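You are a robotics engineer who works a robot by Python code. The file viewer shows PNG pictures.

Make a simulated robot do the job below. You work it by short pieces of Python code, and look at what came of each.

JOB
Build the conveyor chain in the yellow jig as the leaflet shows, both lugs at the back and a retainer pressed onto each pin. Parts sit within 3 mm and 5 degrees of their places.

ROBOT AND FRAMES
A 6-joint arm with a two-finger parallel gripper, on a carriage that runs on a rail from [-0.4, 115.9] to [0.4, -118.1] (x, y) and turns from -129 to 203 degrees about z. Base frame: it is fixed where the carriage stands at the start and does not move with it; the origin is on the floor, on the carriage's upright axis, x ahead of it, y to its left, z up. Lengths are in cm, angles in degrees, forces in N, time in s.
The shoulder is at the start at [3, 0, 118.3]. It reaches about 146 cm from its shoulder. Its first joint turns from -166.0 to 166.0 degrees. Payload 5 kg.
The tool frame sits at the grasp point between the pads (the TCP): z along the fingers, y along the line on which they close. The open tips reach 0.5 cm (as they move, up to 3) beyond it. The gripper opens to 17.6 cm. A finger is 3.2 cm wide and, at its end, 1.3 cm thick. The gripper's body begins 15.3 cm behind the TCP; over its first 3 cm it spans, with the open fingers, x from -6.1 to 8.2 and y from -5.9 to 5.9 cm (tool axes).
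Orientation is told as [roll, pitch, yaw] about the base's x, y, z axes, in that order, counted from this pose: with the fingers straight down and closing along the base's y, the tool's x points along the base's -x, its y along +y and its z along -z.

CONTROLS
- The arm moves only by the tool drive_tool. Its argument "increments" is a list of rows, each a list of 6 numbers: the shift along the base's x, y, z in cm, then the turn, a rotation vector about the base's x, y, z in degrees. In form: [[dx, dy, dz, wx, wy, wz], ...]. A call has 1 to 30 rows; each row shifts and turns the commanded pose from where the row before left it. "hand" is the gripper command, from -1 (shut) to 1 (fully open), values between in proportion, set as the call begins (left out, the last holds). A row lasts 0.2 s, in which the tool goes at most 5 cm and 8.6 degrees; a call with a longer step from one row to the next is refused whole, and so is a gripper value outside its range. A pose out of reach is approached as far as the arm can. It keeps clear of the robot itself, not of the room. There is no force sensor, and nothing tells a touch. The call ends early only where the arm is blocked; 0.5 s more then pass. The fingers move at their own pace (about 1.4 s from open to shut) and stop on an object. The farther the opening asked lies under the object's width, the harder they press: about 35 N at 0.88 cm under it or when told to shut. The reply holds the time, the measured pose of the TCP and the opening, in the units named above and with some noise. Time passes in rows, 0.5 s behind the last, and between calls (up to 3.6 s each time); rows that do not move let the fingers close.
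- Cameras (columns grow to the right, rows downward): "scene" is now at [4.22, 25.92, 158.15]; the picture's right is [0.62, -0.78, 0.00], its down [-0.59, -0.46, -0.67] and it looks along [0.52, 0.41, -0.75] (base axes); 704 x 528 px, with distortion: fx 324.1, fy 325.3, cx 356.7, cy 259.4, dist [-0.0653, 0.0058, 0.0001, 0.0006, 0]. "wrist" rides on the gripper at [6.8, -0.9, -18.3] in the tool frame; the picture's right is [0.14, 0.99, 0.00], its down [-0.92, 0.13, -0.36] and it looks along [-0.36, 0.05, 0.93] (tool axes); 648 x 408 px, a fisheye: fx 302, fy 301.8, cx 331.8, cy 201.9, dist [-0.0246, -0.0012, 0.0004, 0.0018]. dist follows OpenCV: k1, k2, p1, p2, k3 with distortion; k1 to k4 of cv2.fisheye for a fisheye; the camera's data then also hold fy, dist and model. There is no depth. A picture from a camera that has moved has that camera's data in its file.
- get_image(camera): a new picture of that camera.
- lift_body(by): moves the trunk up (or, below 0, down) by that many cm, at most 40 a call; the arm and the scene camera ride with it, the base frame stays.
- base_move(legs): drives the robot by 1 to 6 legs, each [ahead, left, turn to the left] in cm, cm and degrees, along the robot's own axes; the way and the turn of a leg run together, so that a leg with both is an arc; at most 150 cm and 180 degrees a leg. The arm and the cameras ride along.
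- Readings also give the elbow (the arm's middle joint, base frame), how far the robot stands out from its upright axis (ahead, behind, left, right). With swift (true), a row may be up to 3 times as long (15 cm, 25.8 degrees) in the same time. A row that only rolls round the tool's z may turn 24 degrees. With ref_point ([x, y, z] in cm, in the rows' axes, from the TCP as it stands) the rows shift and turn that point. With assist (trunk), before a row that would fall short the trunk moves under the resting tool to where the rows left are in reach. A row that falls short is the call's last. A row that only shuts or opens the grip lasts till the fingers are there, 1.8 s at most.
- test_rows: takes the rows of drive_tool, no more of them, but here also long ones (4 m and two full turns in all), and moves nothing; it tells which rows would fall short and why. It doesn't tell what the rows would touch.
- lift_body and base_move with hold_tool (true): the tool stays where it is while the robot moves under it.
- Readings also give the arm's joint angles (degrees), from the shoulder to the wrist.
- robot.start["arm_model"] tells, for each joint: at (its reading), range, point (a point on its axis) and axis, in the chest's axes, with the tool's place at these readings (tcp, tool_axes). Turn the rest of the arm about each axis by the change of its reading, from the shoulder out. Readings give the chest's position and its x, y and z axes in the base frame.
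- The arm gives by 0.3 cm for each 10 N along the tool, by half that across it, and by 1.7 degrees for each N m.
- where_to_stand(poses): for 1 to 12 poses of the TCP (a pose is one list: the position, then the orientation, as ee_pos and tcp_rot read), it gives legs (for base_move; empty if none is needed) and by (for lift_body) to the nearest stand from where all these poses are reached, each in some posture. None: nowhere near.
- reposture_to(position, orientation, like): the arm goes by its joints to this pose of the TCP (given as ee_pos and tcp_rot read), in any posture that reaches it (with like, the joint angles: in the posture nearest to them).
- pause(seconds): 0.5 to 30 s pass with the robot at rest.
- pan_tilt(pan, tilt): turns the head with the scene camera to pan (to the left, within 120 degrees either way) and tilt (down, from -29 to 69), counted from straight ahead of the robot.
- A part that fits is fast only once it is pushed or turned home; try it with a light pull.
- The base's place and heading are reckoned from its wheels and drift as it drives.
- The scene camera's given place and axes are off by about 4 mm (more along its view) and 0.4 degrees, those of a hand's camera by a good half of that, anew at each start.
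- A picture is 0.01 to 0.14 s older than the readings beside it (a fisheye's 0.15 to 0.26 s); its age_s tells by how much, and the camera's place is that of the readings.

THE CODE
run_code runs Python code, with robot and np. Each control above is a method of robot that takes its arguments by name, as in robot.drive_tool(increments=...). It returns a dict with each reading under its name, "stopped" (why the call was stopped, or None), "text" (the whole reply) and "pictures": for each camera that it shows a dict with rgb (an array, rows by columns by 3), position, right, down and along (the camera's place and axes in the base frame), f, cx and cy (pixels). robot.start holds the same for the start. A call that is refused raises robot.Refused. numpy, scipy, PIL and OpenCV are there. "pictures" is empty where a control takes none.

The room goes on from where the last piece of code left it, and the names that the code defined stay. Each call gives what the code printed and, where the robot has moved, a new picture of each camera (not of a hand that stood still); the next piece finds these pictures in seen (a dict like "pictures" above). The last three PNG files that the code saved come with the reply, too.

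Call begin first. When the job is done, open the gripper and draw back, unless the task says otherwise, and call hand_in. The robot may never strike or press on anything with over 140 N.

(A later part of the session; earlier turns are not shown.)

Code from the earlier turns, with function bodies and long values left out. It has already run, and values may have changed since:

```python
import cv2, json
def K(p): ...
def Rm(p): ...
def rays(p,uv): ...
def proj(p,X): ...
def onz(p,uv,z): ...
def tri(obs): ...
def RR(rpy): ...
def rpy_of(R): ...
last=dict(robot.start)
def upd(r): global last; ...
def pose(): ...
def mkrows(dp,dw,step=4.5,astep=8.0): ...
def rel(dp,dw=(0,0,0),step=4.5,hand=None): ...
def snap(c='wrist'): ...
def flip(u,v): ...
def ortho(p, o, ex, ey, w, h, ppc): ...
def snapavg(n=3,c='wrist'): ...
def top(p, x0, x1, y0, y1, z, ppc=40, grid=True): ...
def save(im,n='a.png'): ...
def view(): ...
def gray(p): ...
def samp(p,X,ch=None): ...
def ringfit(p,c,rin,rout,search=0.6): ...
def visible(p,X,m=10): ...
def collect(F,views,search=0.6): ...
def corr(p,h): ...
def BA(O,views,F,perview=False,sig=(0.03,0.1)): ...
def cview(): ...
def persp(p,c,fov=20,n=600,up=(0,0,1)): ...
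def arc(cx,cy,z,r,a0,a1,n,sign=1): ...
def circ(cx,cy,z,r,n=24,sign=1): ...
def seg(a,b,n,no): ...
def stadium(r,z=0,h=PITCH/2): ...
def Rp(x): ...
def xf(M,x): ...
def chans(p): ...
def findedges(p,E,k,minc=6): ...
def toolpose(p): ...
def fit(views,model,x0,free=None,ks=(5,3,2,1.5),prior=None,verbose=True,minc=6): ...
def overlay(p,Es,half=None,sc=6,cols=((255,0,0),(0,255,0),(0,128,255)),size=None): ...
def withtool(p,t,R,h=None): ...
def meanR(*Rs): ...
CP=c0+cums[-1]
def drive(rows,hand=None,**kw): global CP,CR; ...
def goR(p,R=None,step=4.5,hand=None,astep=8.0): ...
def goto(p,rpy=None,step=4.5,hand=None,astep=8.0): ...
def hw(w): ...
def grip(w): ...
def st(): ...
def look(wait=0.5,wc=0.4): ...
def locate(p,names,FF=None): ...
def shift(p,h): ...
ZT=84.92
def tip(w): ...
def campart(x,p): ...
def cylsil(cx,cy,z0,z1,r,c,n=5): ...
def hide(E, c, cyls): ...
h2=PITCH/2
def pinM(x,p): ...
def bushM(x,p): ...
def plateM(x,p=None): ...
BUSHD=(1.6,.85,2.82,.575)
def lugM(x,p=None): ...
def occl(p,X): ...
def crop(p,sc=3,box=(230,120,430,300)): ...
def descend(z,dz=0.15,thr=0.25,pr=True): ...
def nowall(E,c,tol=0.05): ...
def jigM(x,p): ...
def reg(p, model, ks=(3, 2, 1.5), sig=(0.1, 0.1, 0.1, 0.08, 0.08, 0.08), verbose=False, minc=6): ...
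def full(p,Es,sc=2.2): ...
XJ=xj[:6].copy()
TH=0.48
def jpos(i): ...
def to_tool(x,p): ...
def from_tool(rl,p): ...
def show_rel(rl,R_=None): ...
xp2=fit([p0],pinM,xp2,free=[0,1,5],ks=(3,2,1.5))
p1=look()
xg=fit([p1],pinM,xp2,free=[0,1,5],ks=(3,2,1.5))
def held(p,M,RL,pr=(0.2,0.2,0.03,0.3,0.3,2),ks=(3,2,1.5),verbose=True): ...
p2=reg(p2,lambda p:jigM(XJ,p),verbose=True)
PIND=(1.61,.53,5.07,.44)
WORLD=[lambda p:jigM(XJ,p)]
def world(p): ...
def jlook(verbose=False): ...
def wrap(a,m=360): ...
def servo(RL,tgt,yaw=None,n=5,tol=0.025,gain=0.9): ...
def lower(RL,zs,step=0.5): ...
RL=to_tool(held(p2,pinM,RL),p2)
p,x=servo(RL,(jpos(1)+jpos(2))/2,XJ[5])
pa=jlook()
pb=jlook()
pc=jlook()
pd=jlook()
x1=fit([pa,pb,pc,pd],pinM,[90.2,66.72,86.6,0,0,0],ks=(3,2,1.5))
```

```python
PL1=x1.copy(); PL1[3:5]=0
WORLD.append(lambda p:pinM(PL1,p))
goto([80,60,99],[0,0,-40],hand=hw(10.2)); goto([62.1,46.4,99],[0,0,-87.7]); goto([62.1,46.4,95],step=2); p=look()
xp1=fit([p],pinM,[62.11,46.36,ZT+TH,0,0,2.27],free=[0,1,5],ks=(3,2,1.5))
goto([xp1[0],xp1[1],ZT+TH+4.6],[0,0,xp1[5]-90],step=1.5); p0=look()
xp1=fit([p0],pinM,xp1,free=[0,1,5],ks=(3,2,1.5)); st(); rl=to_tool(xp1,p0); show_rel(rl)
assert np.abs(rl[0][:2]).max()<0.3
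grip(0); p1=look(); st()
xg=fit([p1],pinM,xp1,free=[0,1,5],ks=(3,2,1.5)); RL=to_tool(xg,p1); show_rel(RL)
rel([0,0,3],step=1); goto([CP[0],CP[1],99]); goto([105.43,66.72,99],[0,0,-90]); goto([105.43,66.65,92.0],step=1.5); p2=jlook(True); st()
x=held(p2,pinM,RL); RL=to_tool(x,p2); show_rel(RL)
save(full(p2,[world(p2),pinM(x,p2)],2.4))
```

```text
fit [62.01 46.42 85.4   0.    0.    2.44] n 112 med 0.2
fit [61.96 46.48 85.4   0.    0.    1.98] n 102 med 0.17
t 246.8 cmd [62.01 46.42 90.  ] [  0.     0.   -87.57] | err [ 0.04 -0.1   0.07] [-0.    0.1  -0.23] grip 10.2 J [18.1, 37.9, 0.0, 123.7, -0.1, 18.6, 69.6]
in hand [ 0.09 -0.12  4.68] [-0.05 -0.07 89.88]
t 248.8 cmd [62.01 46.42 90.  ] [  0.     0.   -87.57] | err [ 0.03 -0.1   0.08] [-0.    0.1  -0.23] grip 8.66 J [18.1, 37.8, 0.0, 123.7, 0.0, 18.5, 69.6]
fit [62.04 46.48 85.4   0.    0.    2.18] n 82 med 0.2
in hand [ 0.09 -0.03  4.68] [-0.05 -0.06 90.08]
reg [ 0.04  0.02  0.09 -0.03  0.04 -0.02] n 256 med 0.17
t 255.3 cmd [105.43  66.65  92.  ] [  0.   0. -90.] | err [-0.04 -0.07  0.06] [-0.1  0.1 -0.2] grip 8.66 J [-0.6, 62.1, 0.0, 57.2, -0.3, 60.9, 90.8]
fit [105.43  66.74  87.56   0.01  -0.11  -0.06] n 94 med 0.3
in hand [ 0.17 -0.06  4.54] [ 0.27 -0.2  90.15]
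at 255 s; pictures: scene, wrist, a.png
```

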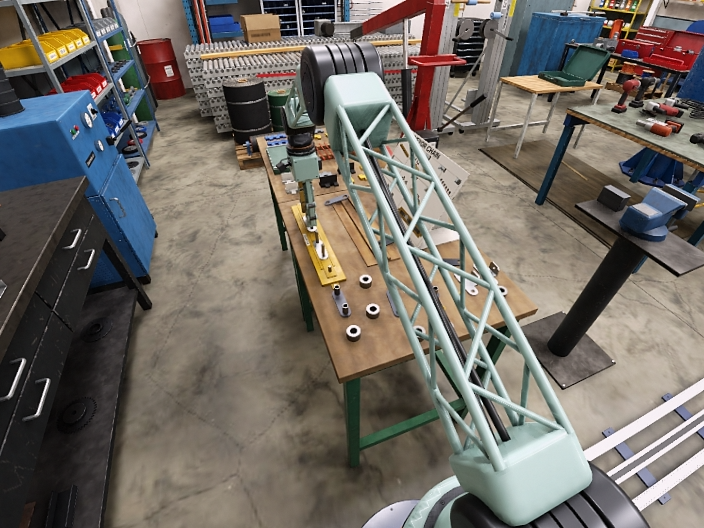

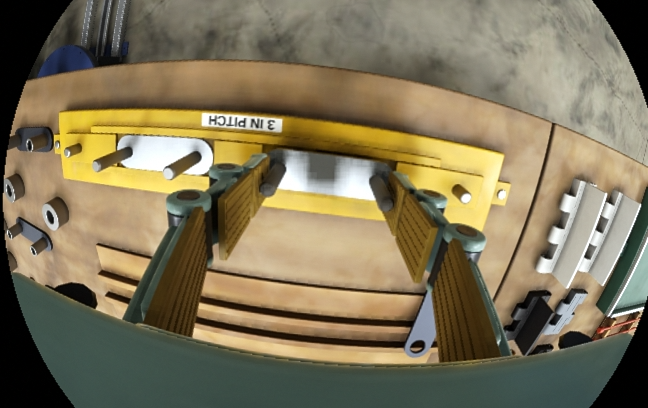

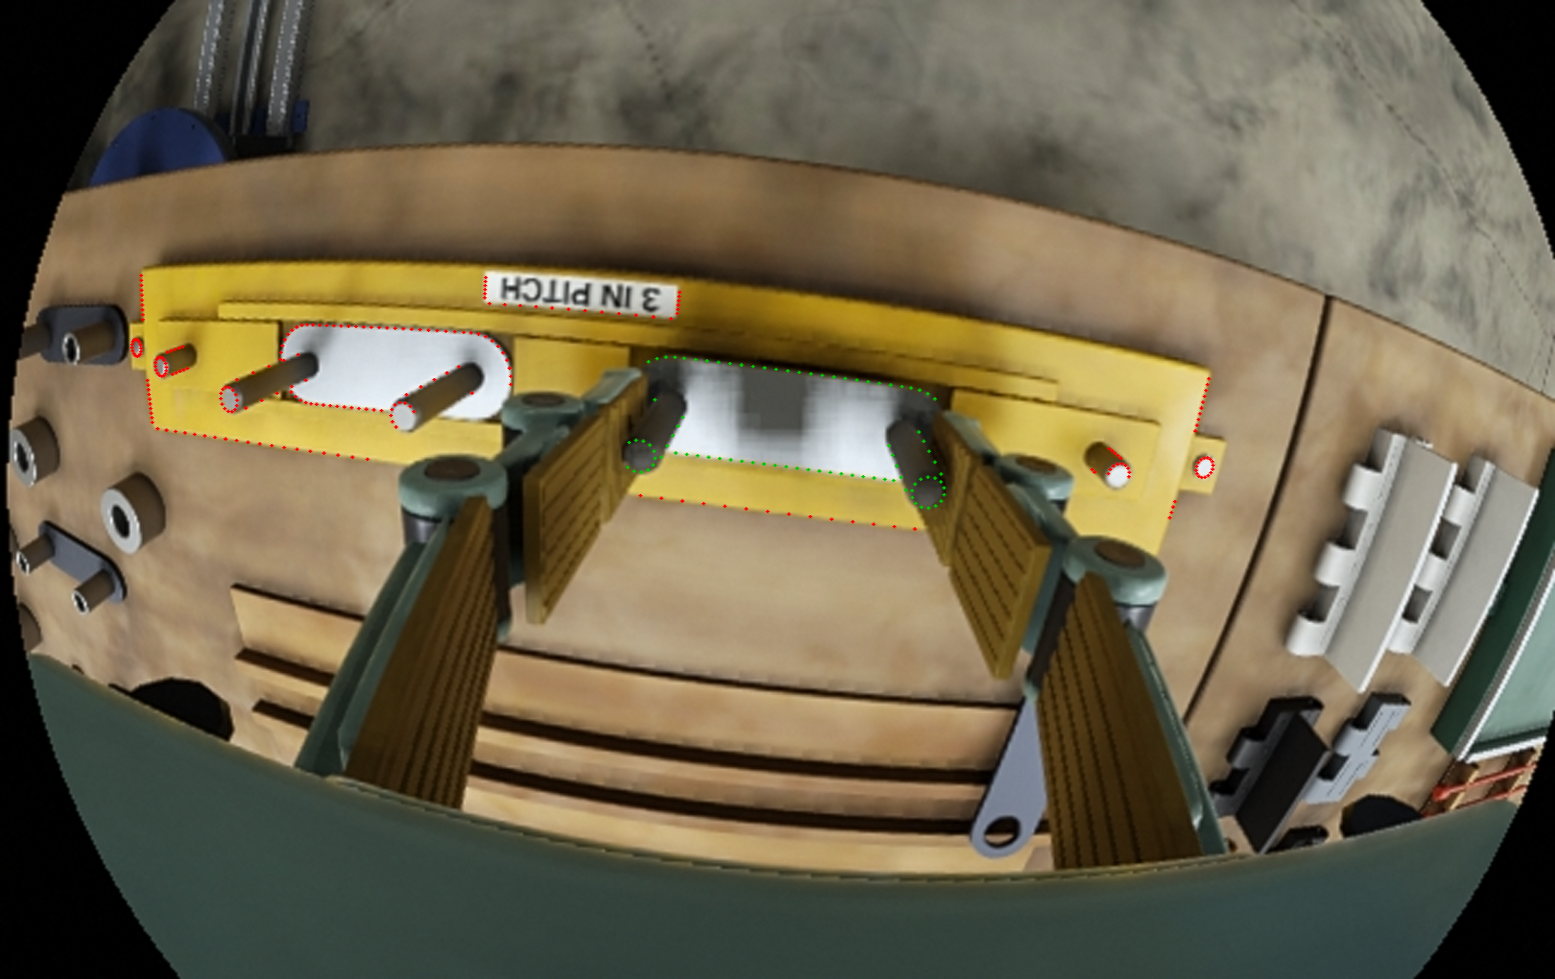

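```python
def held(p,M,RL,free=(0,1,5),ks=(3,2,1.5),verbose=True):
    return fit([p],M,from_tool(RL,p),free=list(free),ks=ks,verbose=verbose)
RL=to_tool(held(p2,pinM,to_tool(xg,p1)),p2); show_rel(RL)
p,x=servo(RL,(jpos(3)+jpos(4))/2,XJ[5],n=3,tol=0.03)
p=lower(RL,[-0.25,-0.25,-0.2,-0.15,-0.1])
```

```text
fit [105.42  66.7   87.41  -0.3    0.02   0.35] n 86 med 0.39
in hand [ 0.12 -0.07  4.68] [-0.05 -0.06 90.57]
servo [105.42  66.7   87.4   -0.3    0.03   0.35] err [0.01 0.02] -0.33 h [ 0.04  0.02  0.08 -0.03  0.04 -0.02]
servo [105.42  66.7   87.4   -0.3    0.03   0.35] err [0.01 0.02] -0.32 h [ 0.04  0.02  0.08 -0.03  0.04 -0.02]
servo [105.53  66.66  87.43  -0.29   0.09  -0.17] err [-0.1   0.06] 0.2 h [ 0.08 -0.05  0.05 -0.02 -0.    0.06]
cmd z 91.75 lag [ 0.16 -0.12  0.17] part [105.53  66.67  87.24  -0.35   0.06  -0.16] w 8.66
cmd z 91.5 lag [ 0.11 -0.1   0.26] part [105.51  66.69  87.08  -0.34  -0.32  -0.21] w 8.66
cmd z 91.3 lag [ 0.11 -0.1   0.44] part [105.52  66.69  87.06  -0.28  -0.39  -0.2 ] w 8.66
cmd z 91.15 lag [ 0.11 -0.1   0.57] part [105.54  66.69  87.03  -0.27  -0.64  -0.16] w 8.66
cmd z 91.05 lag [ 0.12 -0.09  0.6 ] part [105.55  66.72  86.96  -0.19  -0.74  -0.28] w 8.66
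at 262 s; pictures: scene, wrist
```

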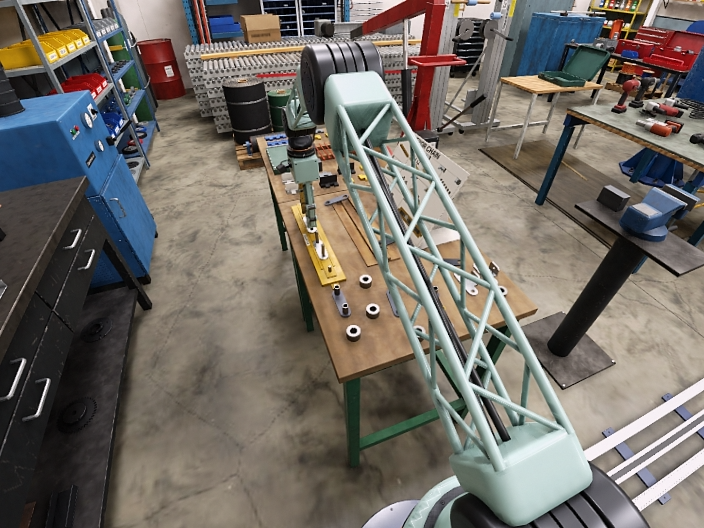

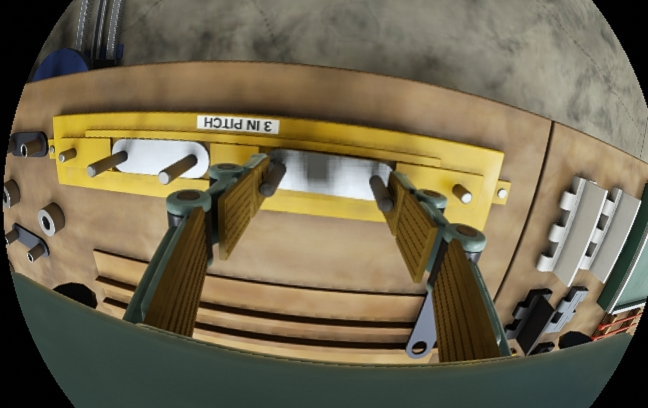

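```python
def lower(RL,zs,step=0.5,thr=0.14):
    l0=None
    for z in zs:
        rel([0,0,z],step=step); p=jlook(); x=from_tool(RL,p); t,R=toolpose(p); lag=t-CP
        print('cmd z',round(CP[2],2),'lag',np.round(lag,2),'part',np.round(x,2),'w',last['grip_width'])
        l0=lag[2] if l0 is None else min(l0,lag[2])
        if lag[2]-min(l0,0.15)>thr: print('contact'); break
    return p
goto([CP[0]-0.12,CP[1]+0.04,92.2],step=0.5); rel([0,0,-0.3]); p=jlook(); x=held(p,pinM,RL,free=(0,1,3,4,5)); show_rel(to_tool(x,p))
RL=to_tool(held(p,pinM,RL),p); show_rel(RL)
def servo(RL,tgt,yaw=None,n=6,tol=0.035,gain=0.9,ytol=0.35):
    for i in range(n):
        p=jlook(); x=from_tool(RL,p); e=np.array(tgt[:2])-x[:2]; ey=0 if yaw is None else wrap(yaw-x[5],180)
        print('servo',np.round(x,3),'err',np.round(e,3),round(ey,2),'h',np.round(p['h'],2))
        if np.abs(e).max()<tol and abs(ey)<ytol: return p,x
        if i==n-1: raise RuntimeError('servo did not settle')
        if abs(ey)<ytol: ey=0
        arm=x[:3]-toolpose(p)[0]; d=np.r_[e*gain,0]-np.cross([0,0,np.radians(ey)],arm)
        # make the change on a small hop, so that the slack is taken up as in the final descent
        drive([list(np.r_[d+[0,0,0.3],0,0,ey*0.8]),[0,0,-0.15,0,0,0],[0,0,-0.15,0,0,0]])
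p,x=servo(RL,(jpos(3)+jpos(4))/2,XJ[5])
p=lower(RL,[-0.25,-0.2,-0.2,-0.15,-0.1])
```

```text
fit [105.43  66.73  87.37   0.05  -0.07  -0.6 ] n 84 med 0.39
in hand [ 0.11 -0.06  4.68] [ 0.29 -0.17 90.13]
fit [105.42  66.72  87.37  -0.29   0.05  -0.58] n 85 med 0.33
in hand [ 0.1  -0.06  4.68] [-0.05 -0.06 90.15]
servo [105.42  66.73  87.37  -0.33   0.05  -0.57] err [ 0.01 -0.  ] 0.6 h [ 0.05  0.01  0.08 -0.02  0.03 -0.03]
servo [105.44  66.72  87.36  -0.35   0.07  -0.09] err [-0.01  0.  ] 0.12 h [ 0.05 -0.04  0.08 -0.01  0.02  0.01]
cmd z 91.65 lag [ 0.17 -0.08  0.14] part [105.43  66.73  87.1   -0.36   0.03  -0.07] w 8.66
cmd z 91.45 lag [ 0.17 -0.08  0.16] part [105.44  66.72  86.93  -0.35   0.03  -0.08] w 8.66
cmd z 91.25 lag [ 0.19 -0.08  0.19] part [105.45  66.73  86.76  -0.32   0.05  -0.08] w 8.66
cmd z 91.1 lag [ 0.1  -0.04  0.19] part [105.36  66.77  86.61  -0.33   0.16  -0.08] w 8.66
cmd z 91.0 lag [ 0.11 -0.05  0.28] part [105.35  66.76  86.59  -0.22   0.32  -0.1 ] w 8.66
contact
at 271 s; pictures: scene, wrist
```

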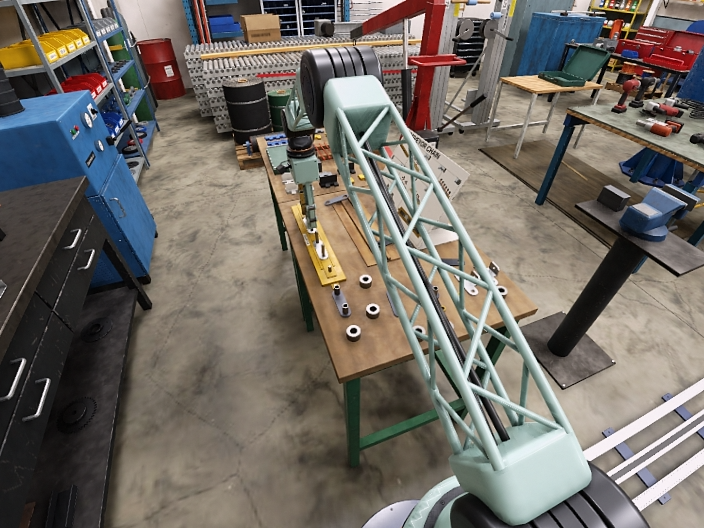

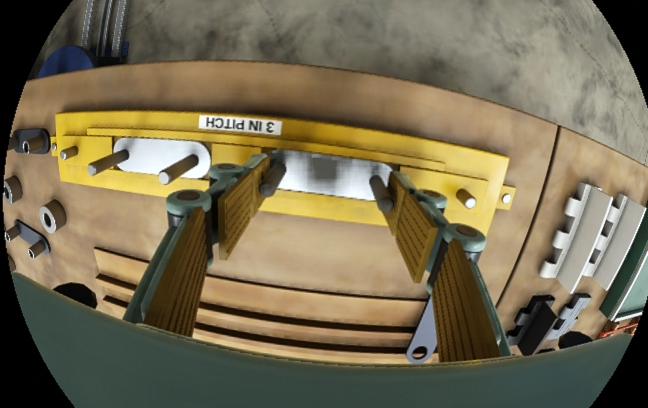

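```python
rel([0,0,0.08]); grip(10.5); rel([0,0,6],step=2)
VS=[]
goto([103,66.7,97],hand=hw(17.6)); VS.append(jlook())
goto([98,68,97],[0,-30,-90]); VS.append(jlook())
goto([92,66.7,97],[0,0,-90]); VS.append(jlook())
for xx in (92,102,110):
    goto([xx,65.5,96],[0,0,0]); VS.append(jlook())
x1=fit(VS,pinM,list(PL1)+list(PIND),ks=(3,2,1.5)); x2=fit(VS,pinM,[105.4,66.72,86.6,0,0,0]+list(PIND),ks=(3,2,1.5))
save(np.vstack([persp(VS[1],(105.4,66.7,87),20,1400)[300:1000],top(VS[0],95,115,62,71,86.6,70)]))
```

```text
fit [90.23 66.71 86.58 -0.12  0.07  0.42  1.61  0.51  5.08  0.42] n 512 med 0.17
fit [105.35  66.77  86.58  -0.08  -0.07  -0.12   1.61   0.51   5.08   0.43] n 667 med 0.21
at 285 s; pictures: scene, wrist, a.png
```

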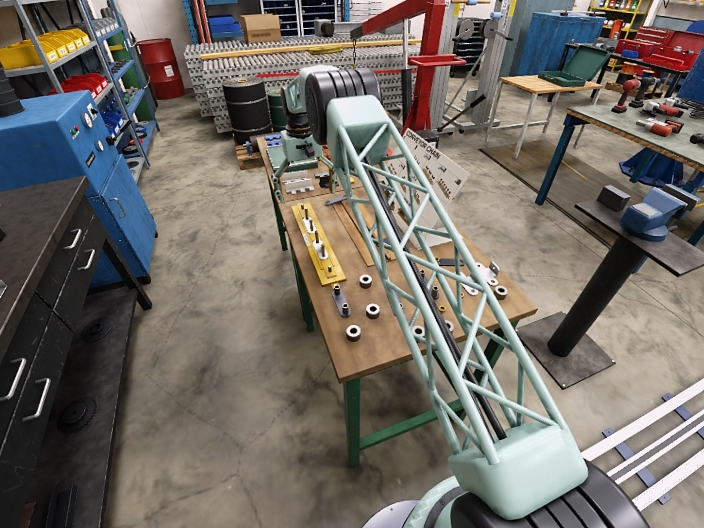

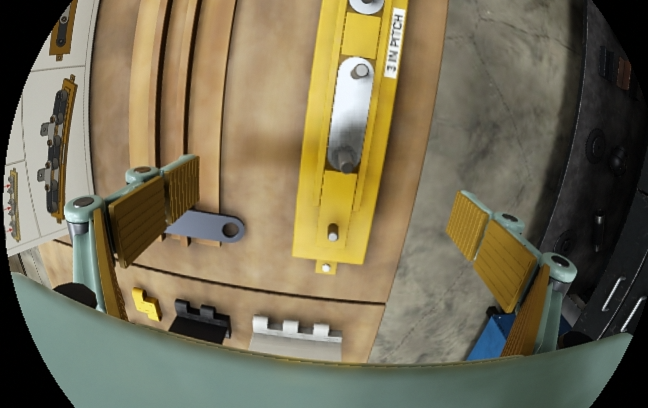

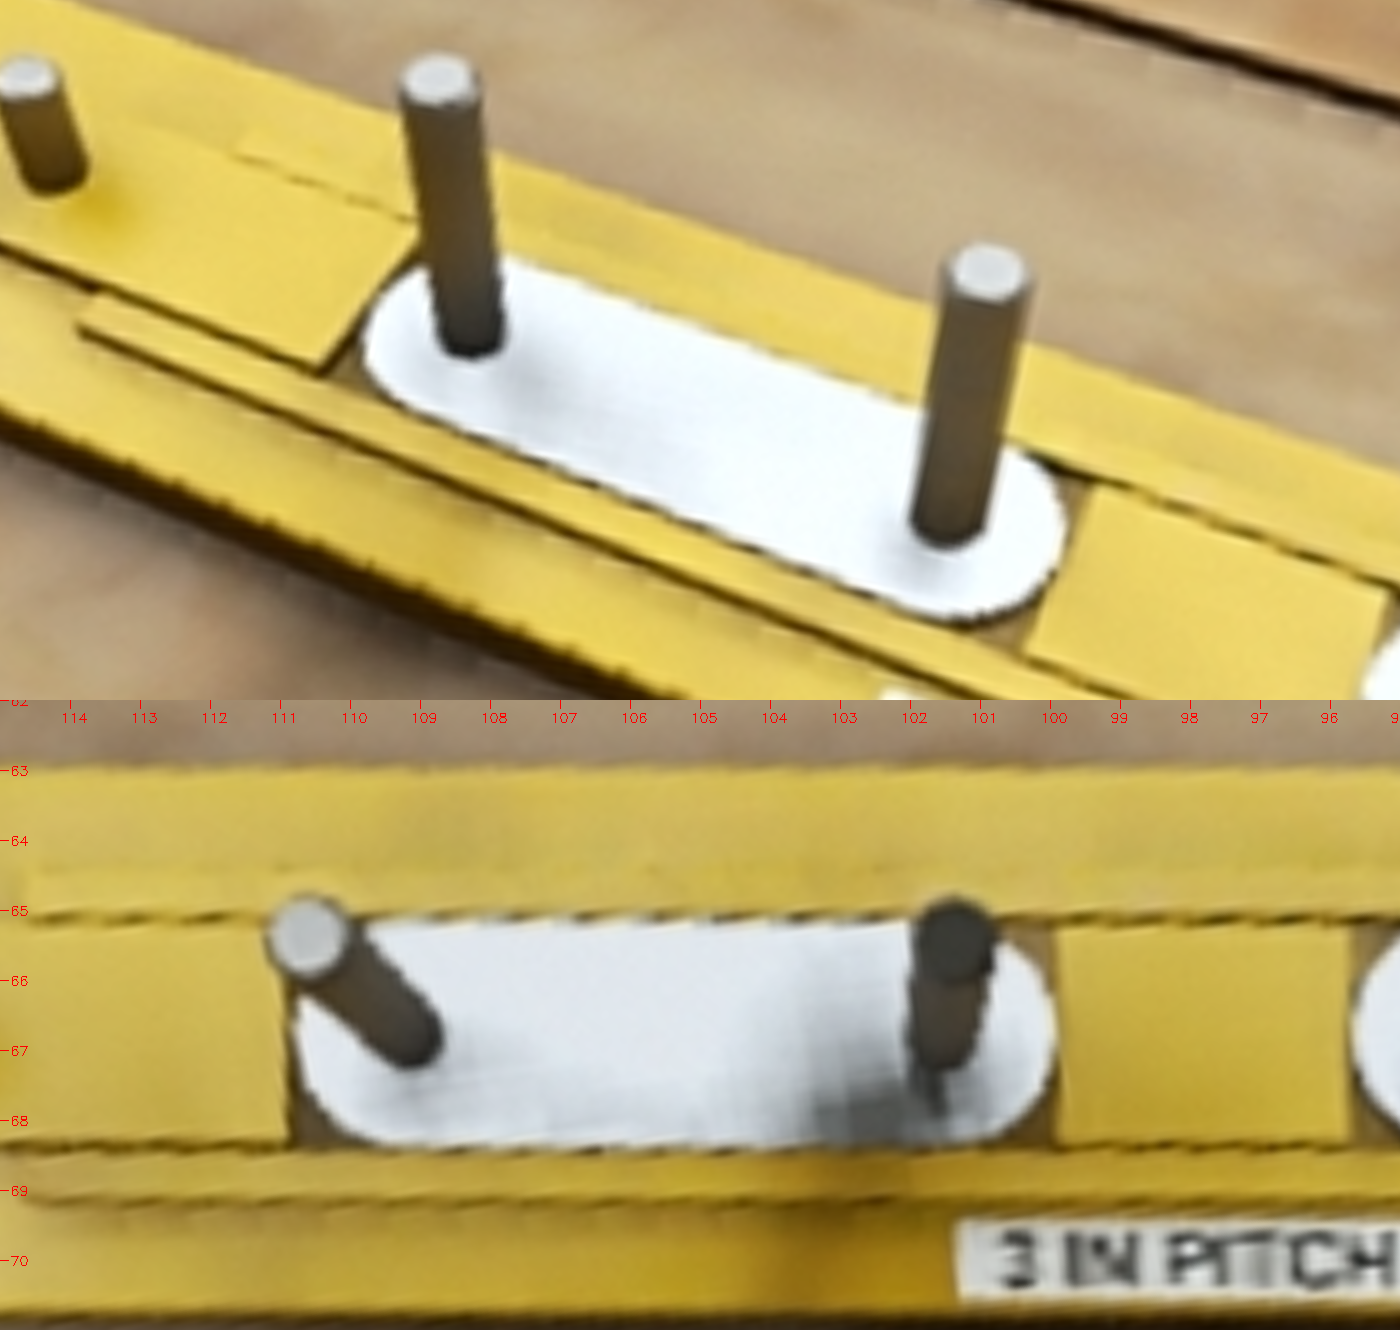

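```python
PIND=(1.61,.515,5.08,.43)
PL1=np.array([90.23,66.71,86.58,0,0,.43]); PL2=np.array([105.35,66.77,86.58,0,0,-.12]); Z0=86.58
WORLD=[lambda p:jigM(XJ,p),lambda p:pinM(PL1,p),lambda p:pinM(PL2,p)]
def ends(x): return [x[:3]+Rp(x)@[s_*h2,0,0] for s_ in (-1,1)]
J=[jpos(0)]+ends(PL1)+ends(PL2)+[jpos(5)]; print(np.array(J))
goto([90,66,99],[0,0,-45],hand=hw(10.6)); goto([65.8,66.6,98],[0,0,-90]); goto([65.8,66.6,93],step=2); p=look()
xb3=fit([p],bushM,[65.8,66.6,ZT+TH,0,0,0],free=[0,1,5],ks=(8,5,3,2,1.5))
save(overlay(p,bushM(xb3,p),size=800))
```

```text
[[ 78.76  66.71  86.02]
 [ 86.42  66.68  86.58]
 [ 94.04  66.74  86.58]
 [101.54  66.78  86.58]
 [109.16  66.76  86.58]
 [116.86  66.73  86.02]]
fit [66.03 67.13 85.4   0.    0.    0.19] n 138 med 0.24
at 290 s; pictures: scene, wrist, a.png
```

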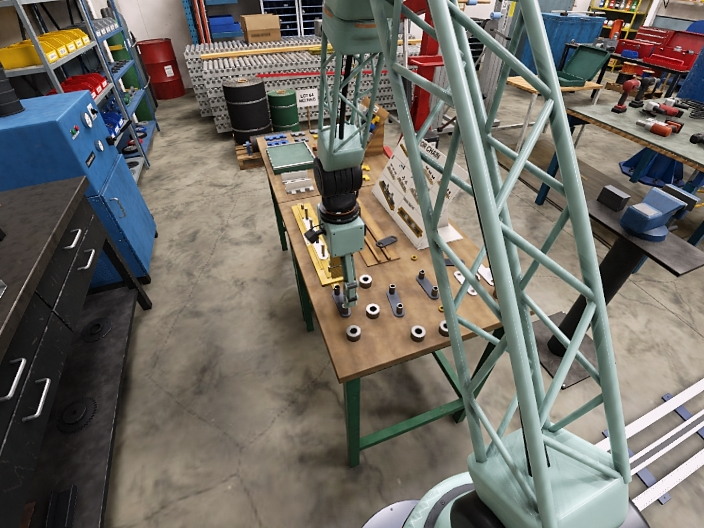

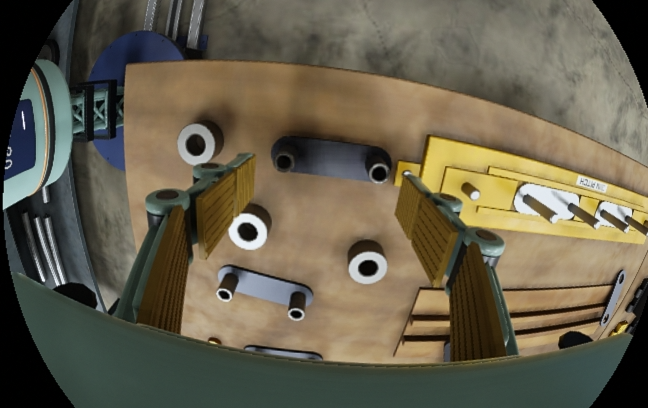

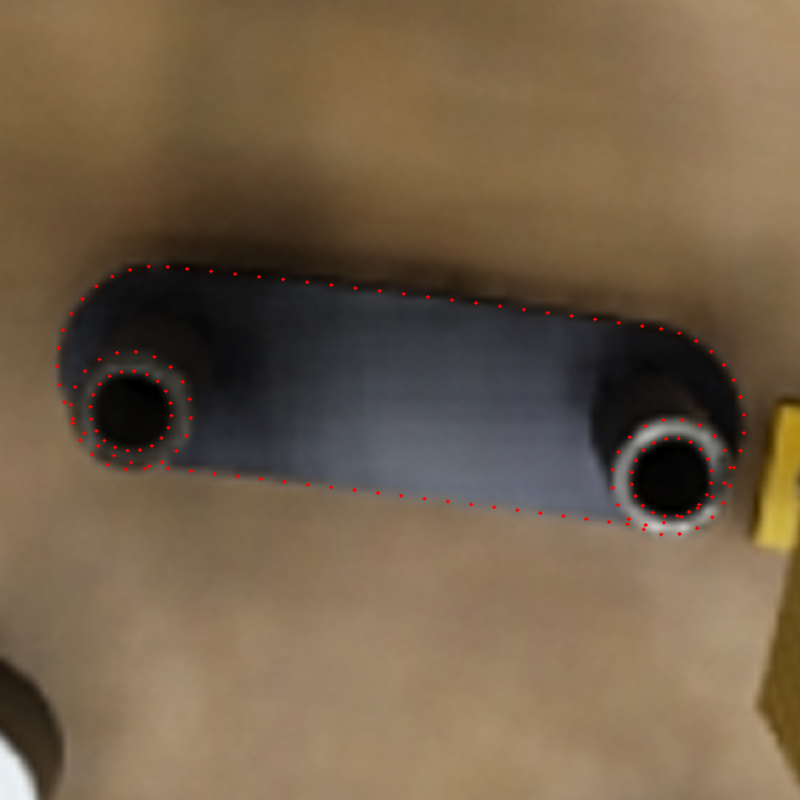

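```python
def bushM(x,p):
    r,rb,hb,ri=x[6:10] if len(x)>6 else BUSHD
    c=campart(x,p); S=nowall(hide(stadium(r),c,[(s_*h2,0,0,hb,rb) for s_ in (1,-1)]),c,0.08)
    return xf(np.vstack([S]+[circ(s_*h2,0,hb,ri,28,-1) for s_ in (1,-1)]+[circ(s_*h2,0,hb,rb,28) for s_ in (1,-1)]),x)
def pick_bush(x0,p):
    x=fit([p],bushM,x0,free=[0,1,5],ks=(4,3,2,1.5))
    goto([x[0],x[1],ZT+TH+3.25],[0,0,x[5]-90],step=1.5); p0=look()
    x=fit([p0],bushM,x,free=[0,1,5],ks=(3,2,1.5)); st(); rl=to_tool(x,p0); show_rel(rl)
    assert np.abs(rl[0][:2]).max()<0.3
    grip(0); p1=look(); st()
    xg=fit([p1],bushM,x,free=[0,1,5],ks=(3,2,1.5)); RL=to_tool(xg,p1); show_rel(RL)
    print('free z',fit([p1],bushM,xg,free=[0,1,2,5],ks=(1.5,1.5)))
    rel([0,0,3],step=1); goto([CP[0],CP[1],98])
    return RL
RL=pick_bush(xb3,p)
tg=(J[0]+J[1])/2; ty=np.degrees(np.arctan2(*(J[1]-J[0])[[1,0]]))
goto([tg[0],tg[1],98],[0,0,-90+ty]); goto([tg[0],tg[1]-0.08,Z0+5.08+TH+3.3+0.4],step=1); p2=jlook(True); st()
x=held(p2,bushM,RL); RL=to_tool(x,p2); show_rel(RL)
save(full(p2,[world(p2),bushM(x,p2)],2.4))
```

```text
fit [66.03 67.13 85.4   0.    0.    0.22] n 146 med 0.25
fit [66.08 67.17 85.4   0.    0.    0.23] n 137 med 0.41
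t 291.5 cmd [66.03 67.13 88.65] [  0.     0.   -89.78] | err [ 0.19 -0.15  0.18] [-0.4   0.   -0.52] grip 10.57 J [-1.2, 39.3, 0.0, 122.7, -0.8, 17.9, 92.1]
in hand [ 0.17 -0.07  3.34] [ 0.3   0.01 90.49]
t 293.0 cmd [66.03 67.13 88.65] [  0.     0.   -89.78] | err [ 0.18 -0.15  0.19] [-0.4   0.1  -0.52] grip 9.35 J [-1.2, 39.3, 0.0, 122.7, -0.8, 17.9, 92.1]
fit [66.07 67.17 85.4   0.    0.    0.17] n 121 med 0.38
in hand [ 0.17 -0.06  3.34] [ 0.29 -0.05 90.44]
fit [66.09 67.11 85.21  0.    0.    0.19] n 121 med 0.27
free z [66.09 67.1  85.21  0.    0.    0.19]
reg [ 0.15  0.03  0.   -0.01 -0.01  0.06] n 317 med 0.15
t 298.8 cmd [82.59 66.62 95.84] [  0.     0.   -90.21] | err [-0.09 -0.06  0.14] [-0.4   0.   -0.09] grip 9.35 J [-0.7, 42.1, 0.0, 99.1, -0.4, 38.7, 91.1]
fit [82.7  66.71 92.58 -0.06 -0.13  0.62] n 123 med 0.5
in hand [ 0.16 -0.04  3.34] [ 0.29 -0.05 90.86]
at 299 s; pictures: scene, wrist, a.png
```

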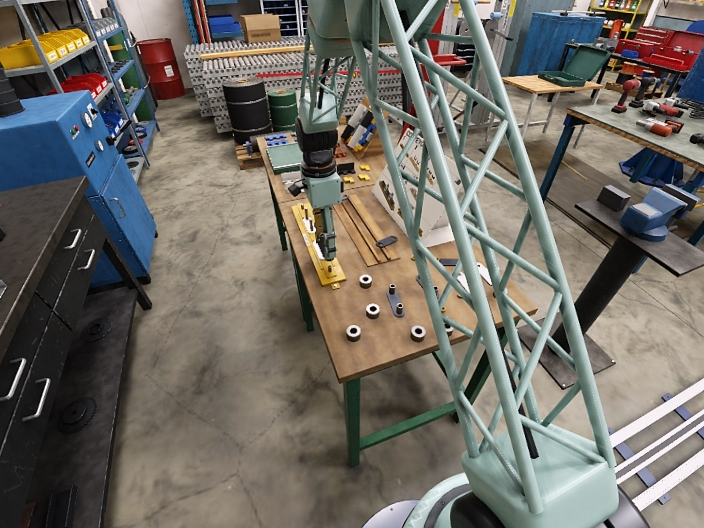

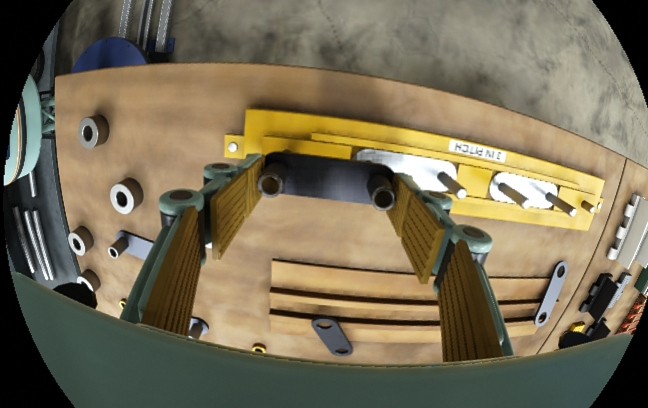

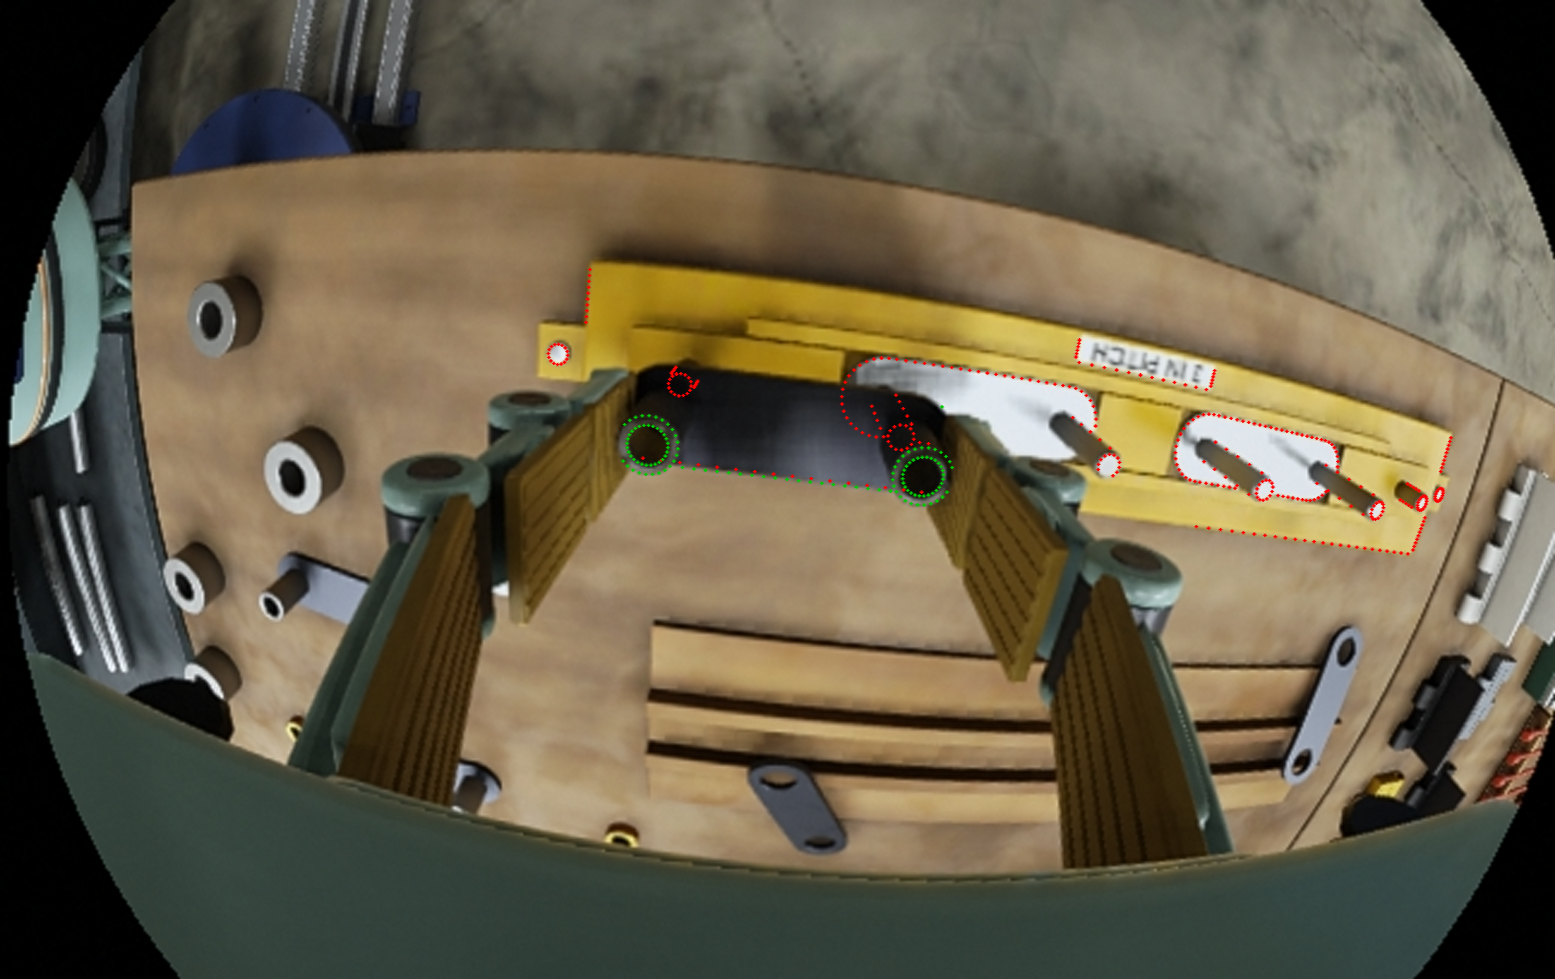

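```python
HELD=None   # function p -> world points of the held part's hull
def world(p):
    E=np.vstack([m(p) for m in WORLD])
    if HELD is not None:
        m=np.zeros((408,648),np.uint8); cv2.fillConvexPoly(m,cv2.convexHull(proj(p,HELD(p)).round().astype(np.int32)),1); m=cv2.dilate(m,np.ones((7,7),np.uint8))
        uv=proj(p,E[:,:3]).round().astype(int); u=uv[:,0].clip(0,647); v=uv[:,1].clip(0,407); E[m[v,u]>0,6]=np.nan
    return E
def hull(M):
    return lambda p: xf(M,from_tool(RL,p))[:,:3]
BUSHH=np.vstack([stadium(1.6,0),stadium(1.6,-TH),stadium(.85,2.8)])
HELD=hull(BUSHH)
for q in [p2,jlook(True)]:
    x=fit([q],bushM,list(from_tool(RL,q))+list(BUSHD),free=[0,1,2,5,7,8,9],ks=(2,1.5,1.5)); show_rel(to_tool(x,q))
save(np.hstack([overlay(q,bushM(x,q),size=1400)])[350:1050])
```

```text
reg [ 0.15  0.03  0.01 -0.02  0.    0.06] n 298 med 0.15
fit [82.69 66.59 92.18 -0.06 -0.13  0.27  1.6   0.85  3.02  0.6 ] n 122 med 0.19
in hand [ 0.05 -0.05  3.75] [ 0.29 -0.05 90.51]
fit [82.7  66.59 92.18 -0.07 -0.12  0.28  1.6   0.85  3.01  0.6 ] n 122 med 0.19
in hand [ 0.05 -0.05  3.75] [ 0.29 -0.05 90.52]
at 299 s; pictures: scene, wrist, a.png
```

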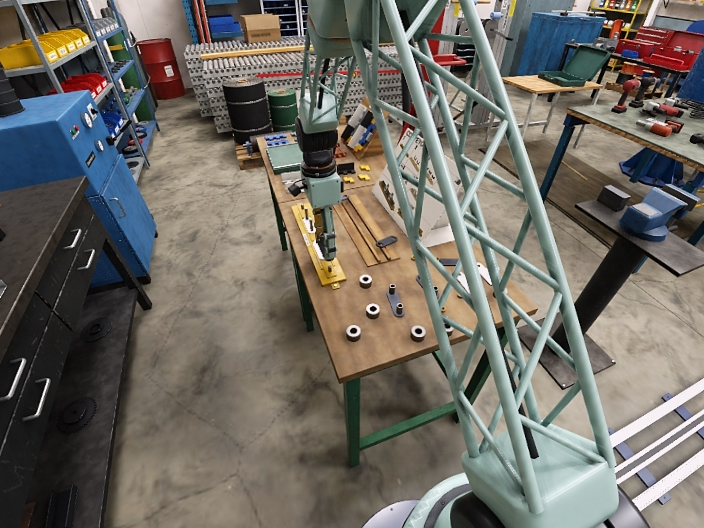

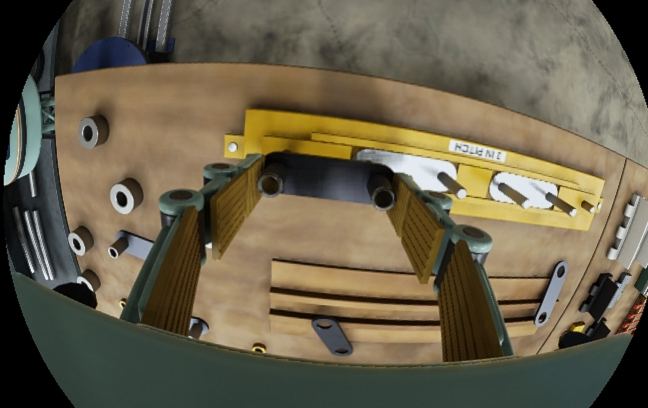

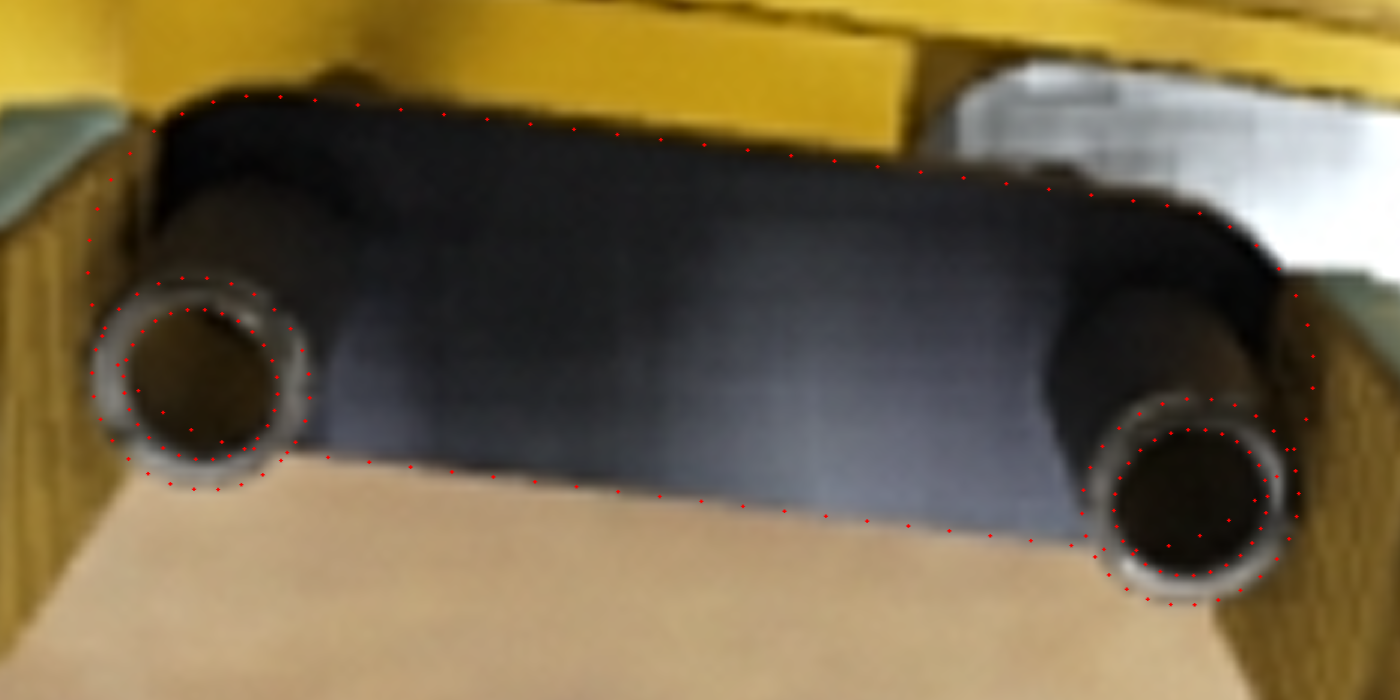

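```python
BUSHD=(1.57,.85,2.78,.6)
RL=(np.array([0.1,-0.05,3.47]),to_tool(x,q)[1]); RL=to_tool(held(q,bushM,RL,ks=(2,1.5)),q); show_rel(RL)
p,x=servo(RL,tg,ty)
p=lower(RL,[-0.25,-0.2,-0.2,-0.3,-0.5])
```

```text
fit [82.69 66.61 92.46 -0.07 -0.12  0.31] n 122 med 0.29
in hand [ 0.07 -0.05  3.47] [ 0.29 -0.05 90.56]
servo [82.69 66.61 92.46 -0.07 -0.13  0.32] err [-0.11  0.09] -0.53 h [ 0.15  0.02  0.01 -0.02 -0.    0.06]
servo [82.6  66.65 92.5  -0.06 -0.1  -0.17] err [-0.01  0.05] -0.04 h [ 0.09  0.02  0.01 -0.03  0.02  0.03]
servo [82.63 66.65 92.51 -0.05 -0.11 -0.17] err [-0.04  0.05] -0.04 h [ 0.11  0.    0.01 -0.02  0.02  0.03]
servo [82.59 66.79 92.51 -0.09 -0.09 -0.17] err [ 0.   -0.09] -0.04 h [ 0.16  0.05  0.02 -0.02 -0.01 -0.01]
servo [82.56 66.69 92.48 -0.06 -0.11 -0.18] err [0.03 0.01] -0.03 h [ 0.15  0.05  0.04 -0.02 -0.06  0.  ]
cmd z 95.59 lag [ 0.16 -0.06  0.1 ] part [82.56 66.68 92.22 -0.05 -0.12 -0.18] w 9.35
cmd z 95.39 lag [ 0.16 -0.05  0.08] part [82.57 66.69 92.   -0.07 -0.13 -0.17] w 9.35
cmd z 95.19 lag [ 0.19 -0.06  0.1 ] part [82.6  66.68 91.82 -0.11 -0.13 -0.18] w 9.35
cmd z 94.89 lag [ 0.19 -0.05  0.15] part [82.59 66.69 91.57 -0.07 -0.11 -0.17] w 9.35
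cmd z 94.39 lag [ 0.19 -0.06  0.06] part [82.59 66.68 90.98 -0.08 -0.1  -0.16] w 9.35
at 310 s; pictures: scene, wrist
```

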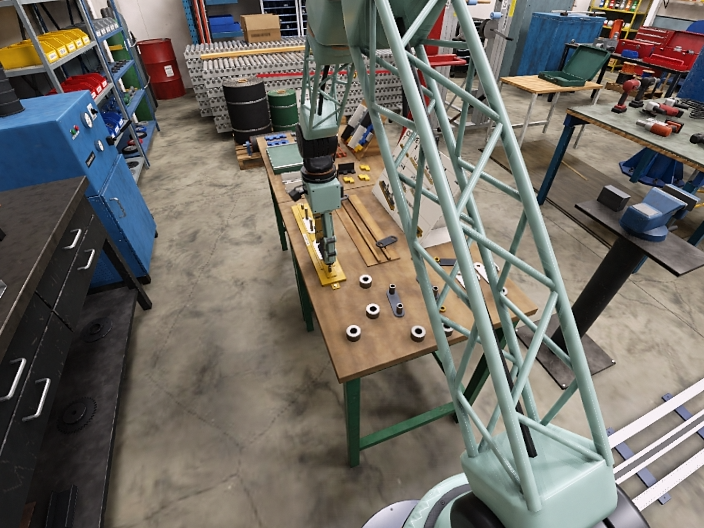

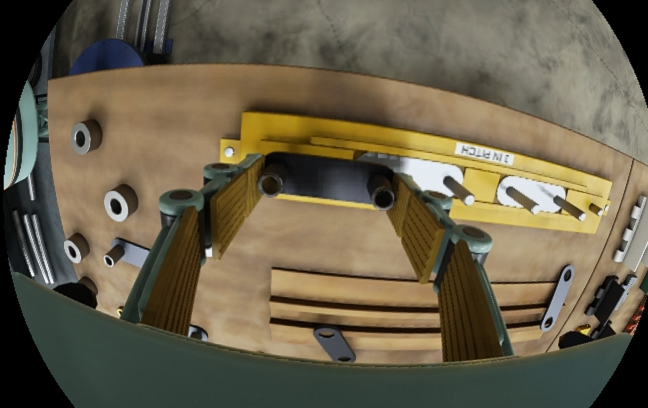

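```python
p=lower(RL,[-0.9,-0.8,-0.25,-0.25,-0.5,-0.6,-0.4,-0.2,-0.15,-0.1])
```

```text
cmd z 93.49 lag [ 0.19 -0.07  0.08] part [82.59 66.68 90.1  -0.06 -0.07 -0.15] w 9.35
cmd z 92.69 lag [ 0.16 -0.09  0.05] part [82.56 66.65 89.26 -0.09 -0.08 -0.15] w 9.35
cmd z 92.44 lag [ 0.17 -0.09  0.09] part [82.57 66.65 89.06 -0.07 -0.1  -0.15] w 9.35
cmd z 92.19 lag [ 0.17 -0.09  0.1 ] part [82.57 66.65 88.82 -0.07 -0.07 -0.15] w 9.35
cmd z 91.69 lag [ 0.16 -0.1   0.11] part [82.56 66.64 88.33 -0.06 -0.08 -0.12] w 9.35
cmd z 91.09 lag [ 0.16 -0.09  0.09] part [82.56 66.65 87.71 -0.06 -0.07 -0.13] w 9.35
cmd z 90.69 lag [ 0.16 -0.09  0.13] part [82.56 66.65 87.35 -0.08 -0.08 -0.13] w 9.35
cmd z 90.49 lag [ 0.17 -0.1   0.09] part [82.57 66.64 87.11 -0.05 -0.1  -0.11] w 9.35
cmd z 90.34 lag [ 0.2  -0.09  0.13] part [82.6  66.65 87.   -0.08 -0.06 -0.14] w 9.35
cmd z 90.24 lag [ 0.2  -0.09  0.23] part [82.6  66.65 87.   -0.08 -0.07 -0.14] w 9.35
contact
at 321 s; pictures: scene, wrist
```

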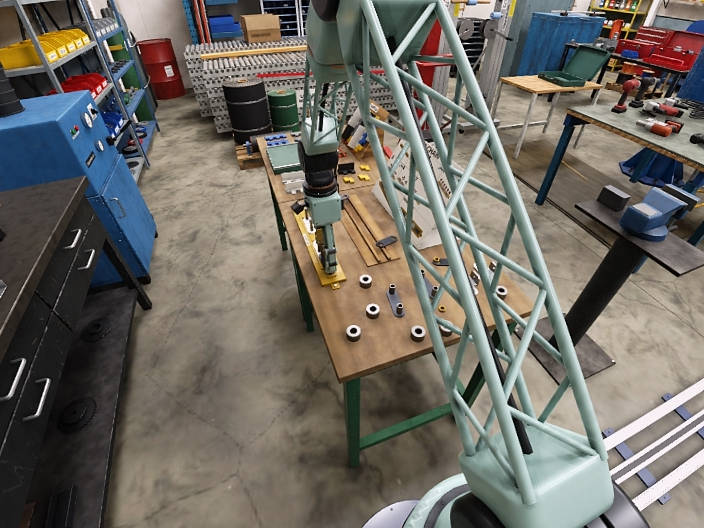

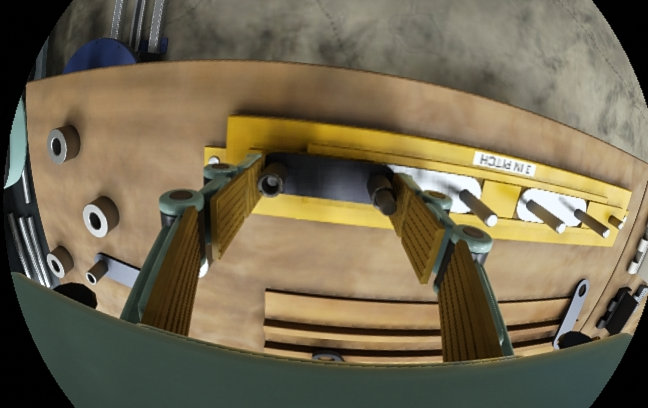

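```python
rel([0,0,0.1]); grip(10.8); HELD=None; rel([0,0,7],step=2)
def pintops(x,p,z0=3.6):
    c=campart(x,p); return xf(np.vstack([circ(s_*h2,0,5.08,.43,16) for s_ in (1,-1)]+[cylsil(s_*h2,0,z0,4.8,.515,c,4) for s_ in (1,-1)]),x)
POSTS=[False,True]
def jigW(p):
    E=jigM(XJ,p)
    for on,i in zip(POSTS,(0,5)):
        if not on: E[np.hypot(*(E[:,:2]-jpos(i)[:2]).T)<0.8,6]=np.nan
    return E
WORLD=[jigW,lambda p:pintops(PL1,p),lambda p:pintops(PL2,p)]
pchk=jlook(True); B1=fit([pchk],bushM,[82.6,66.67,Z0+TH,0,0,0],free=[0,1,5],ks=(3,2,1.5))
def pick_bush(x0,p):
    x=fit([p],bushM,x0,free=[0,1,5],ks=(4,3,2,1.5))
    goto([x[0],x[1],88.65],[0,0,x[5]-90],step=1.5); p0=look()
    x=fit([p0],bushM,x,free=[0,1,5],ks=(3,2,1.5)); st(); rl=to_tool(x,p0); show_rel(rl)
    assert np.abs(rl[0][:2]).max()<0.3
    grip(0); p1=look(); st()
    x[2]=toolpose(p1)[0][2]-3.43
    xg=fit([p1],bushM,x,free=[0,1,5],ks=(3,2,1.5)); RL=to_tool(xg,p1); show_rel(RL)
    rel([0,0,3],step=1); goto([CP[0],CP[1],98])
    return RL
goto([60.9,52.1,98],[0,0,-98.7],hand=hw(10.6)); goto([60.9,52.1,93],step=2); p=look()
RL=pick_bush([60.9,52.1,ZT+TH,0,0,-8.7],p); HELD=hull(BUSHH)
tg=(J[4]+J[5])/2; ty=np.degrees(np.arctan2(*(J[5]-J[4])[[1,0]]))
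goto([100,tg[1],97.5],[0,0,-90+ty]); 
print(robot.test_rows(increments=[[tg[0]-100,0,0,0,0,0],[0,0,-7,0,0,0]])['text'])
```

```text
reg [ 0.07 -0.01  0.   -0.01  0.03  0.02] n 235 med 0.19
fit [82.6  66.74 87.06  0.    0.   -0.2 ] n 143 med 0.22
fit [60.77 52.15 85.4   0.    0.   -8.94] n 144 med 0.23
fit [60.79 52.18 85.4   0.    0.   -8.52] n 138 med 0.28
t 328.9 cmd [60.77 52.15 88.65] [  0.     0.   -98.94] | err [ 0.02 -0.04  0.12] [-0.08  0.11  0.14] grip 10.58 J [13.3, 37.9, 0.0, 127.4, 0.1, 14.7, 85.3]
in hand [ 0.1  -0.06  3.32] [ 0.06 -0.07 90.28]
t 330.4 cmd [60.77 52.15 88.65] [  0.     0.   -98.94] | err [-0.   -0.05  0.12] [-0.07  0.21 -0.26] grip 9.35 J [13.3, 37.9, 0.0, 127.4, 0.1, 14.8, 85.7]
fit [60.75 52.15 85.34  0.    0.   -8.47] n 121 med 0.32
in hand [ 0.05 -0.05  3.43] [ 0.08 -0.13 90.77]
every row is in reach
at 335 s; pictures: scene, wrist
```

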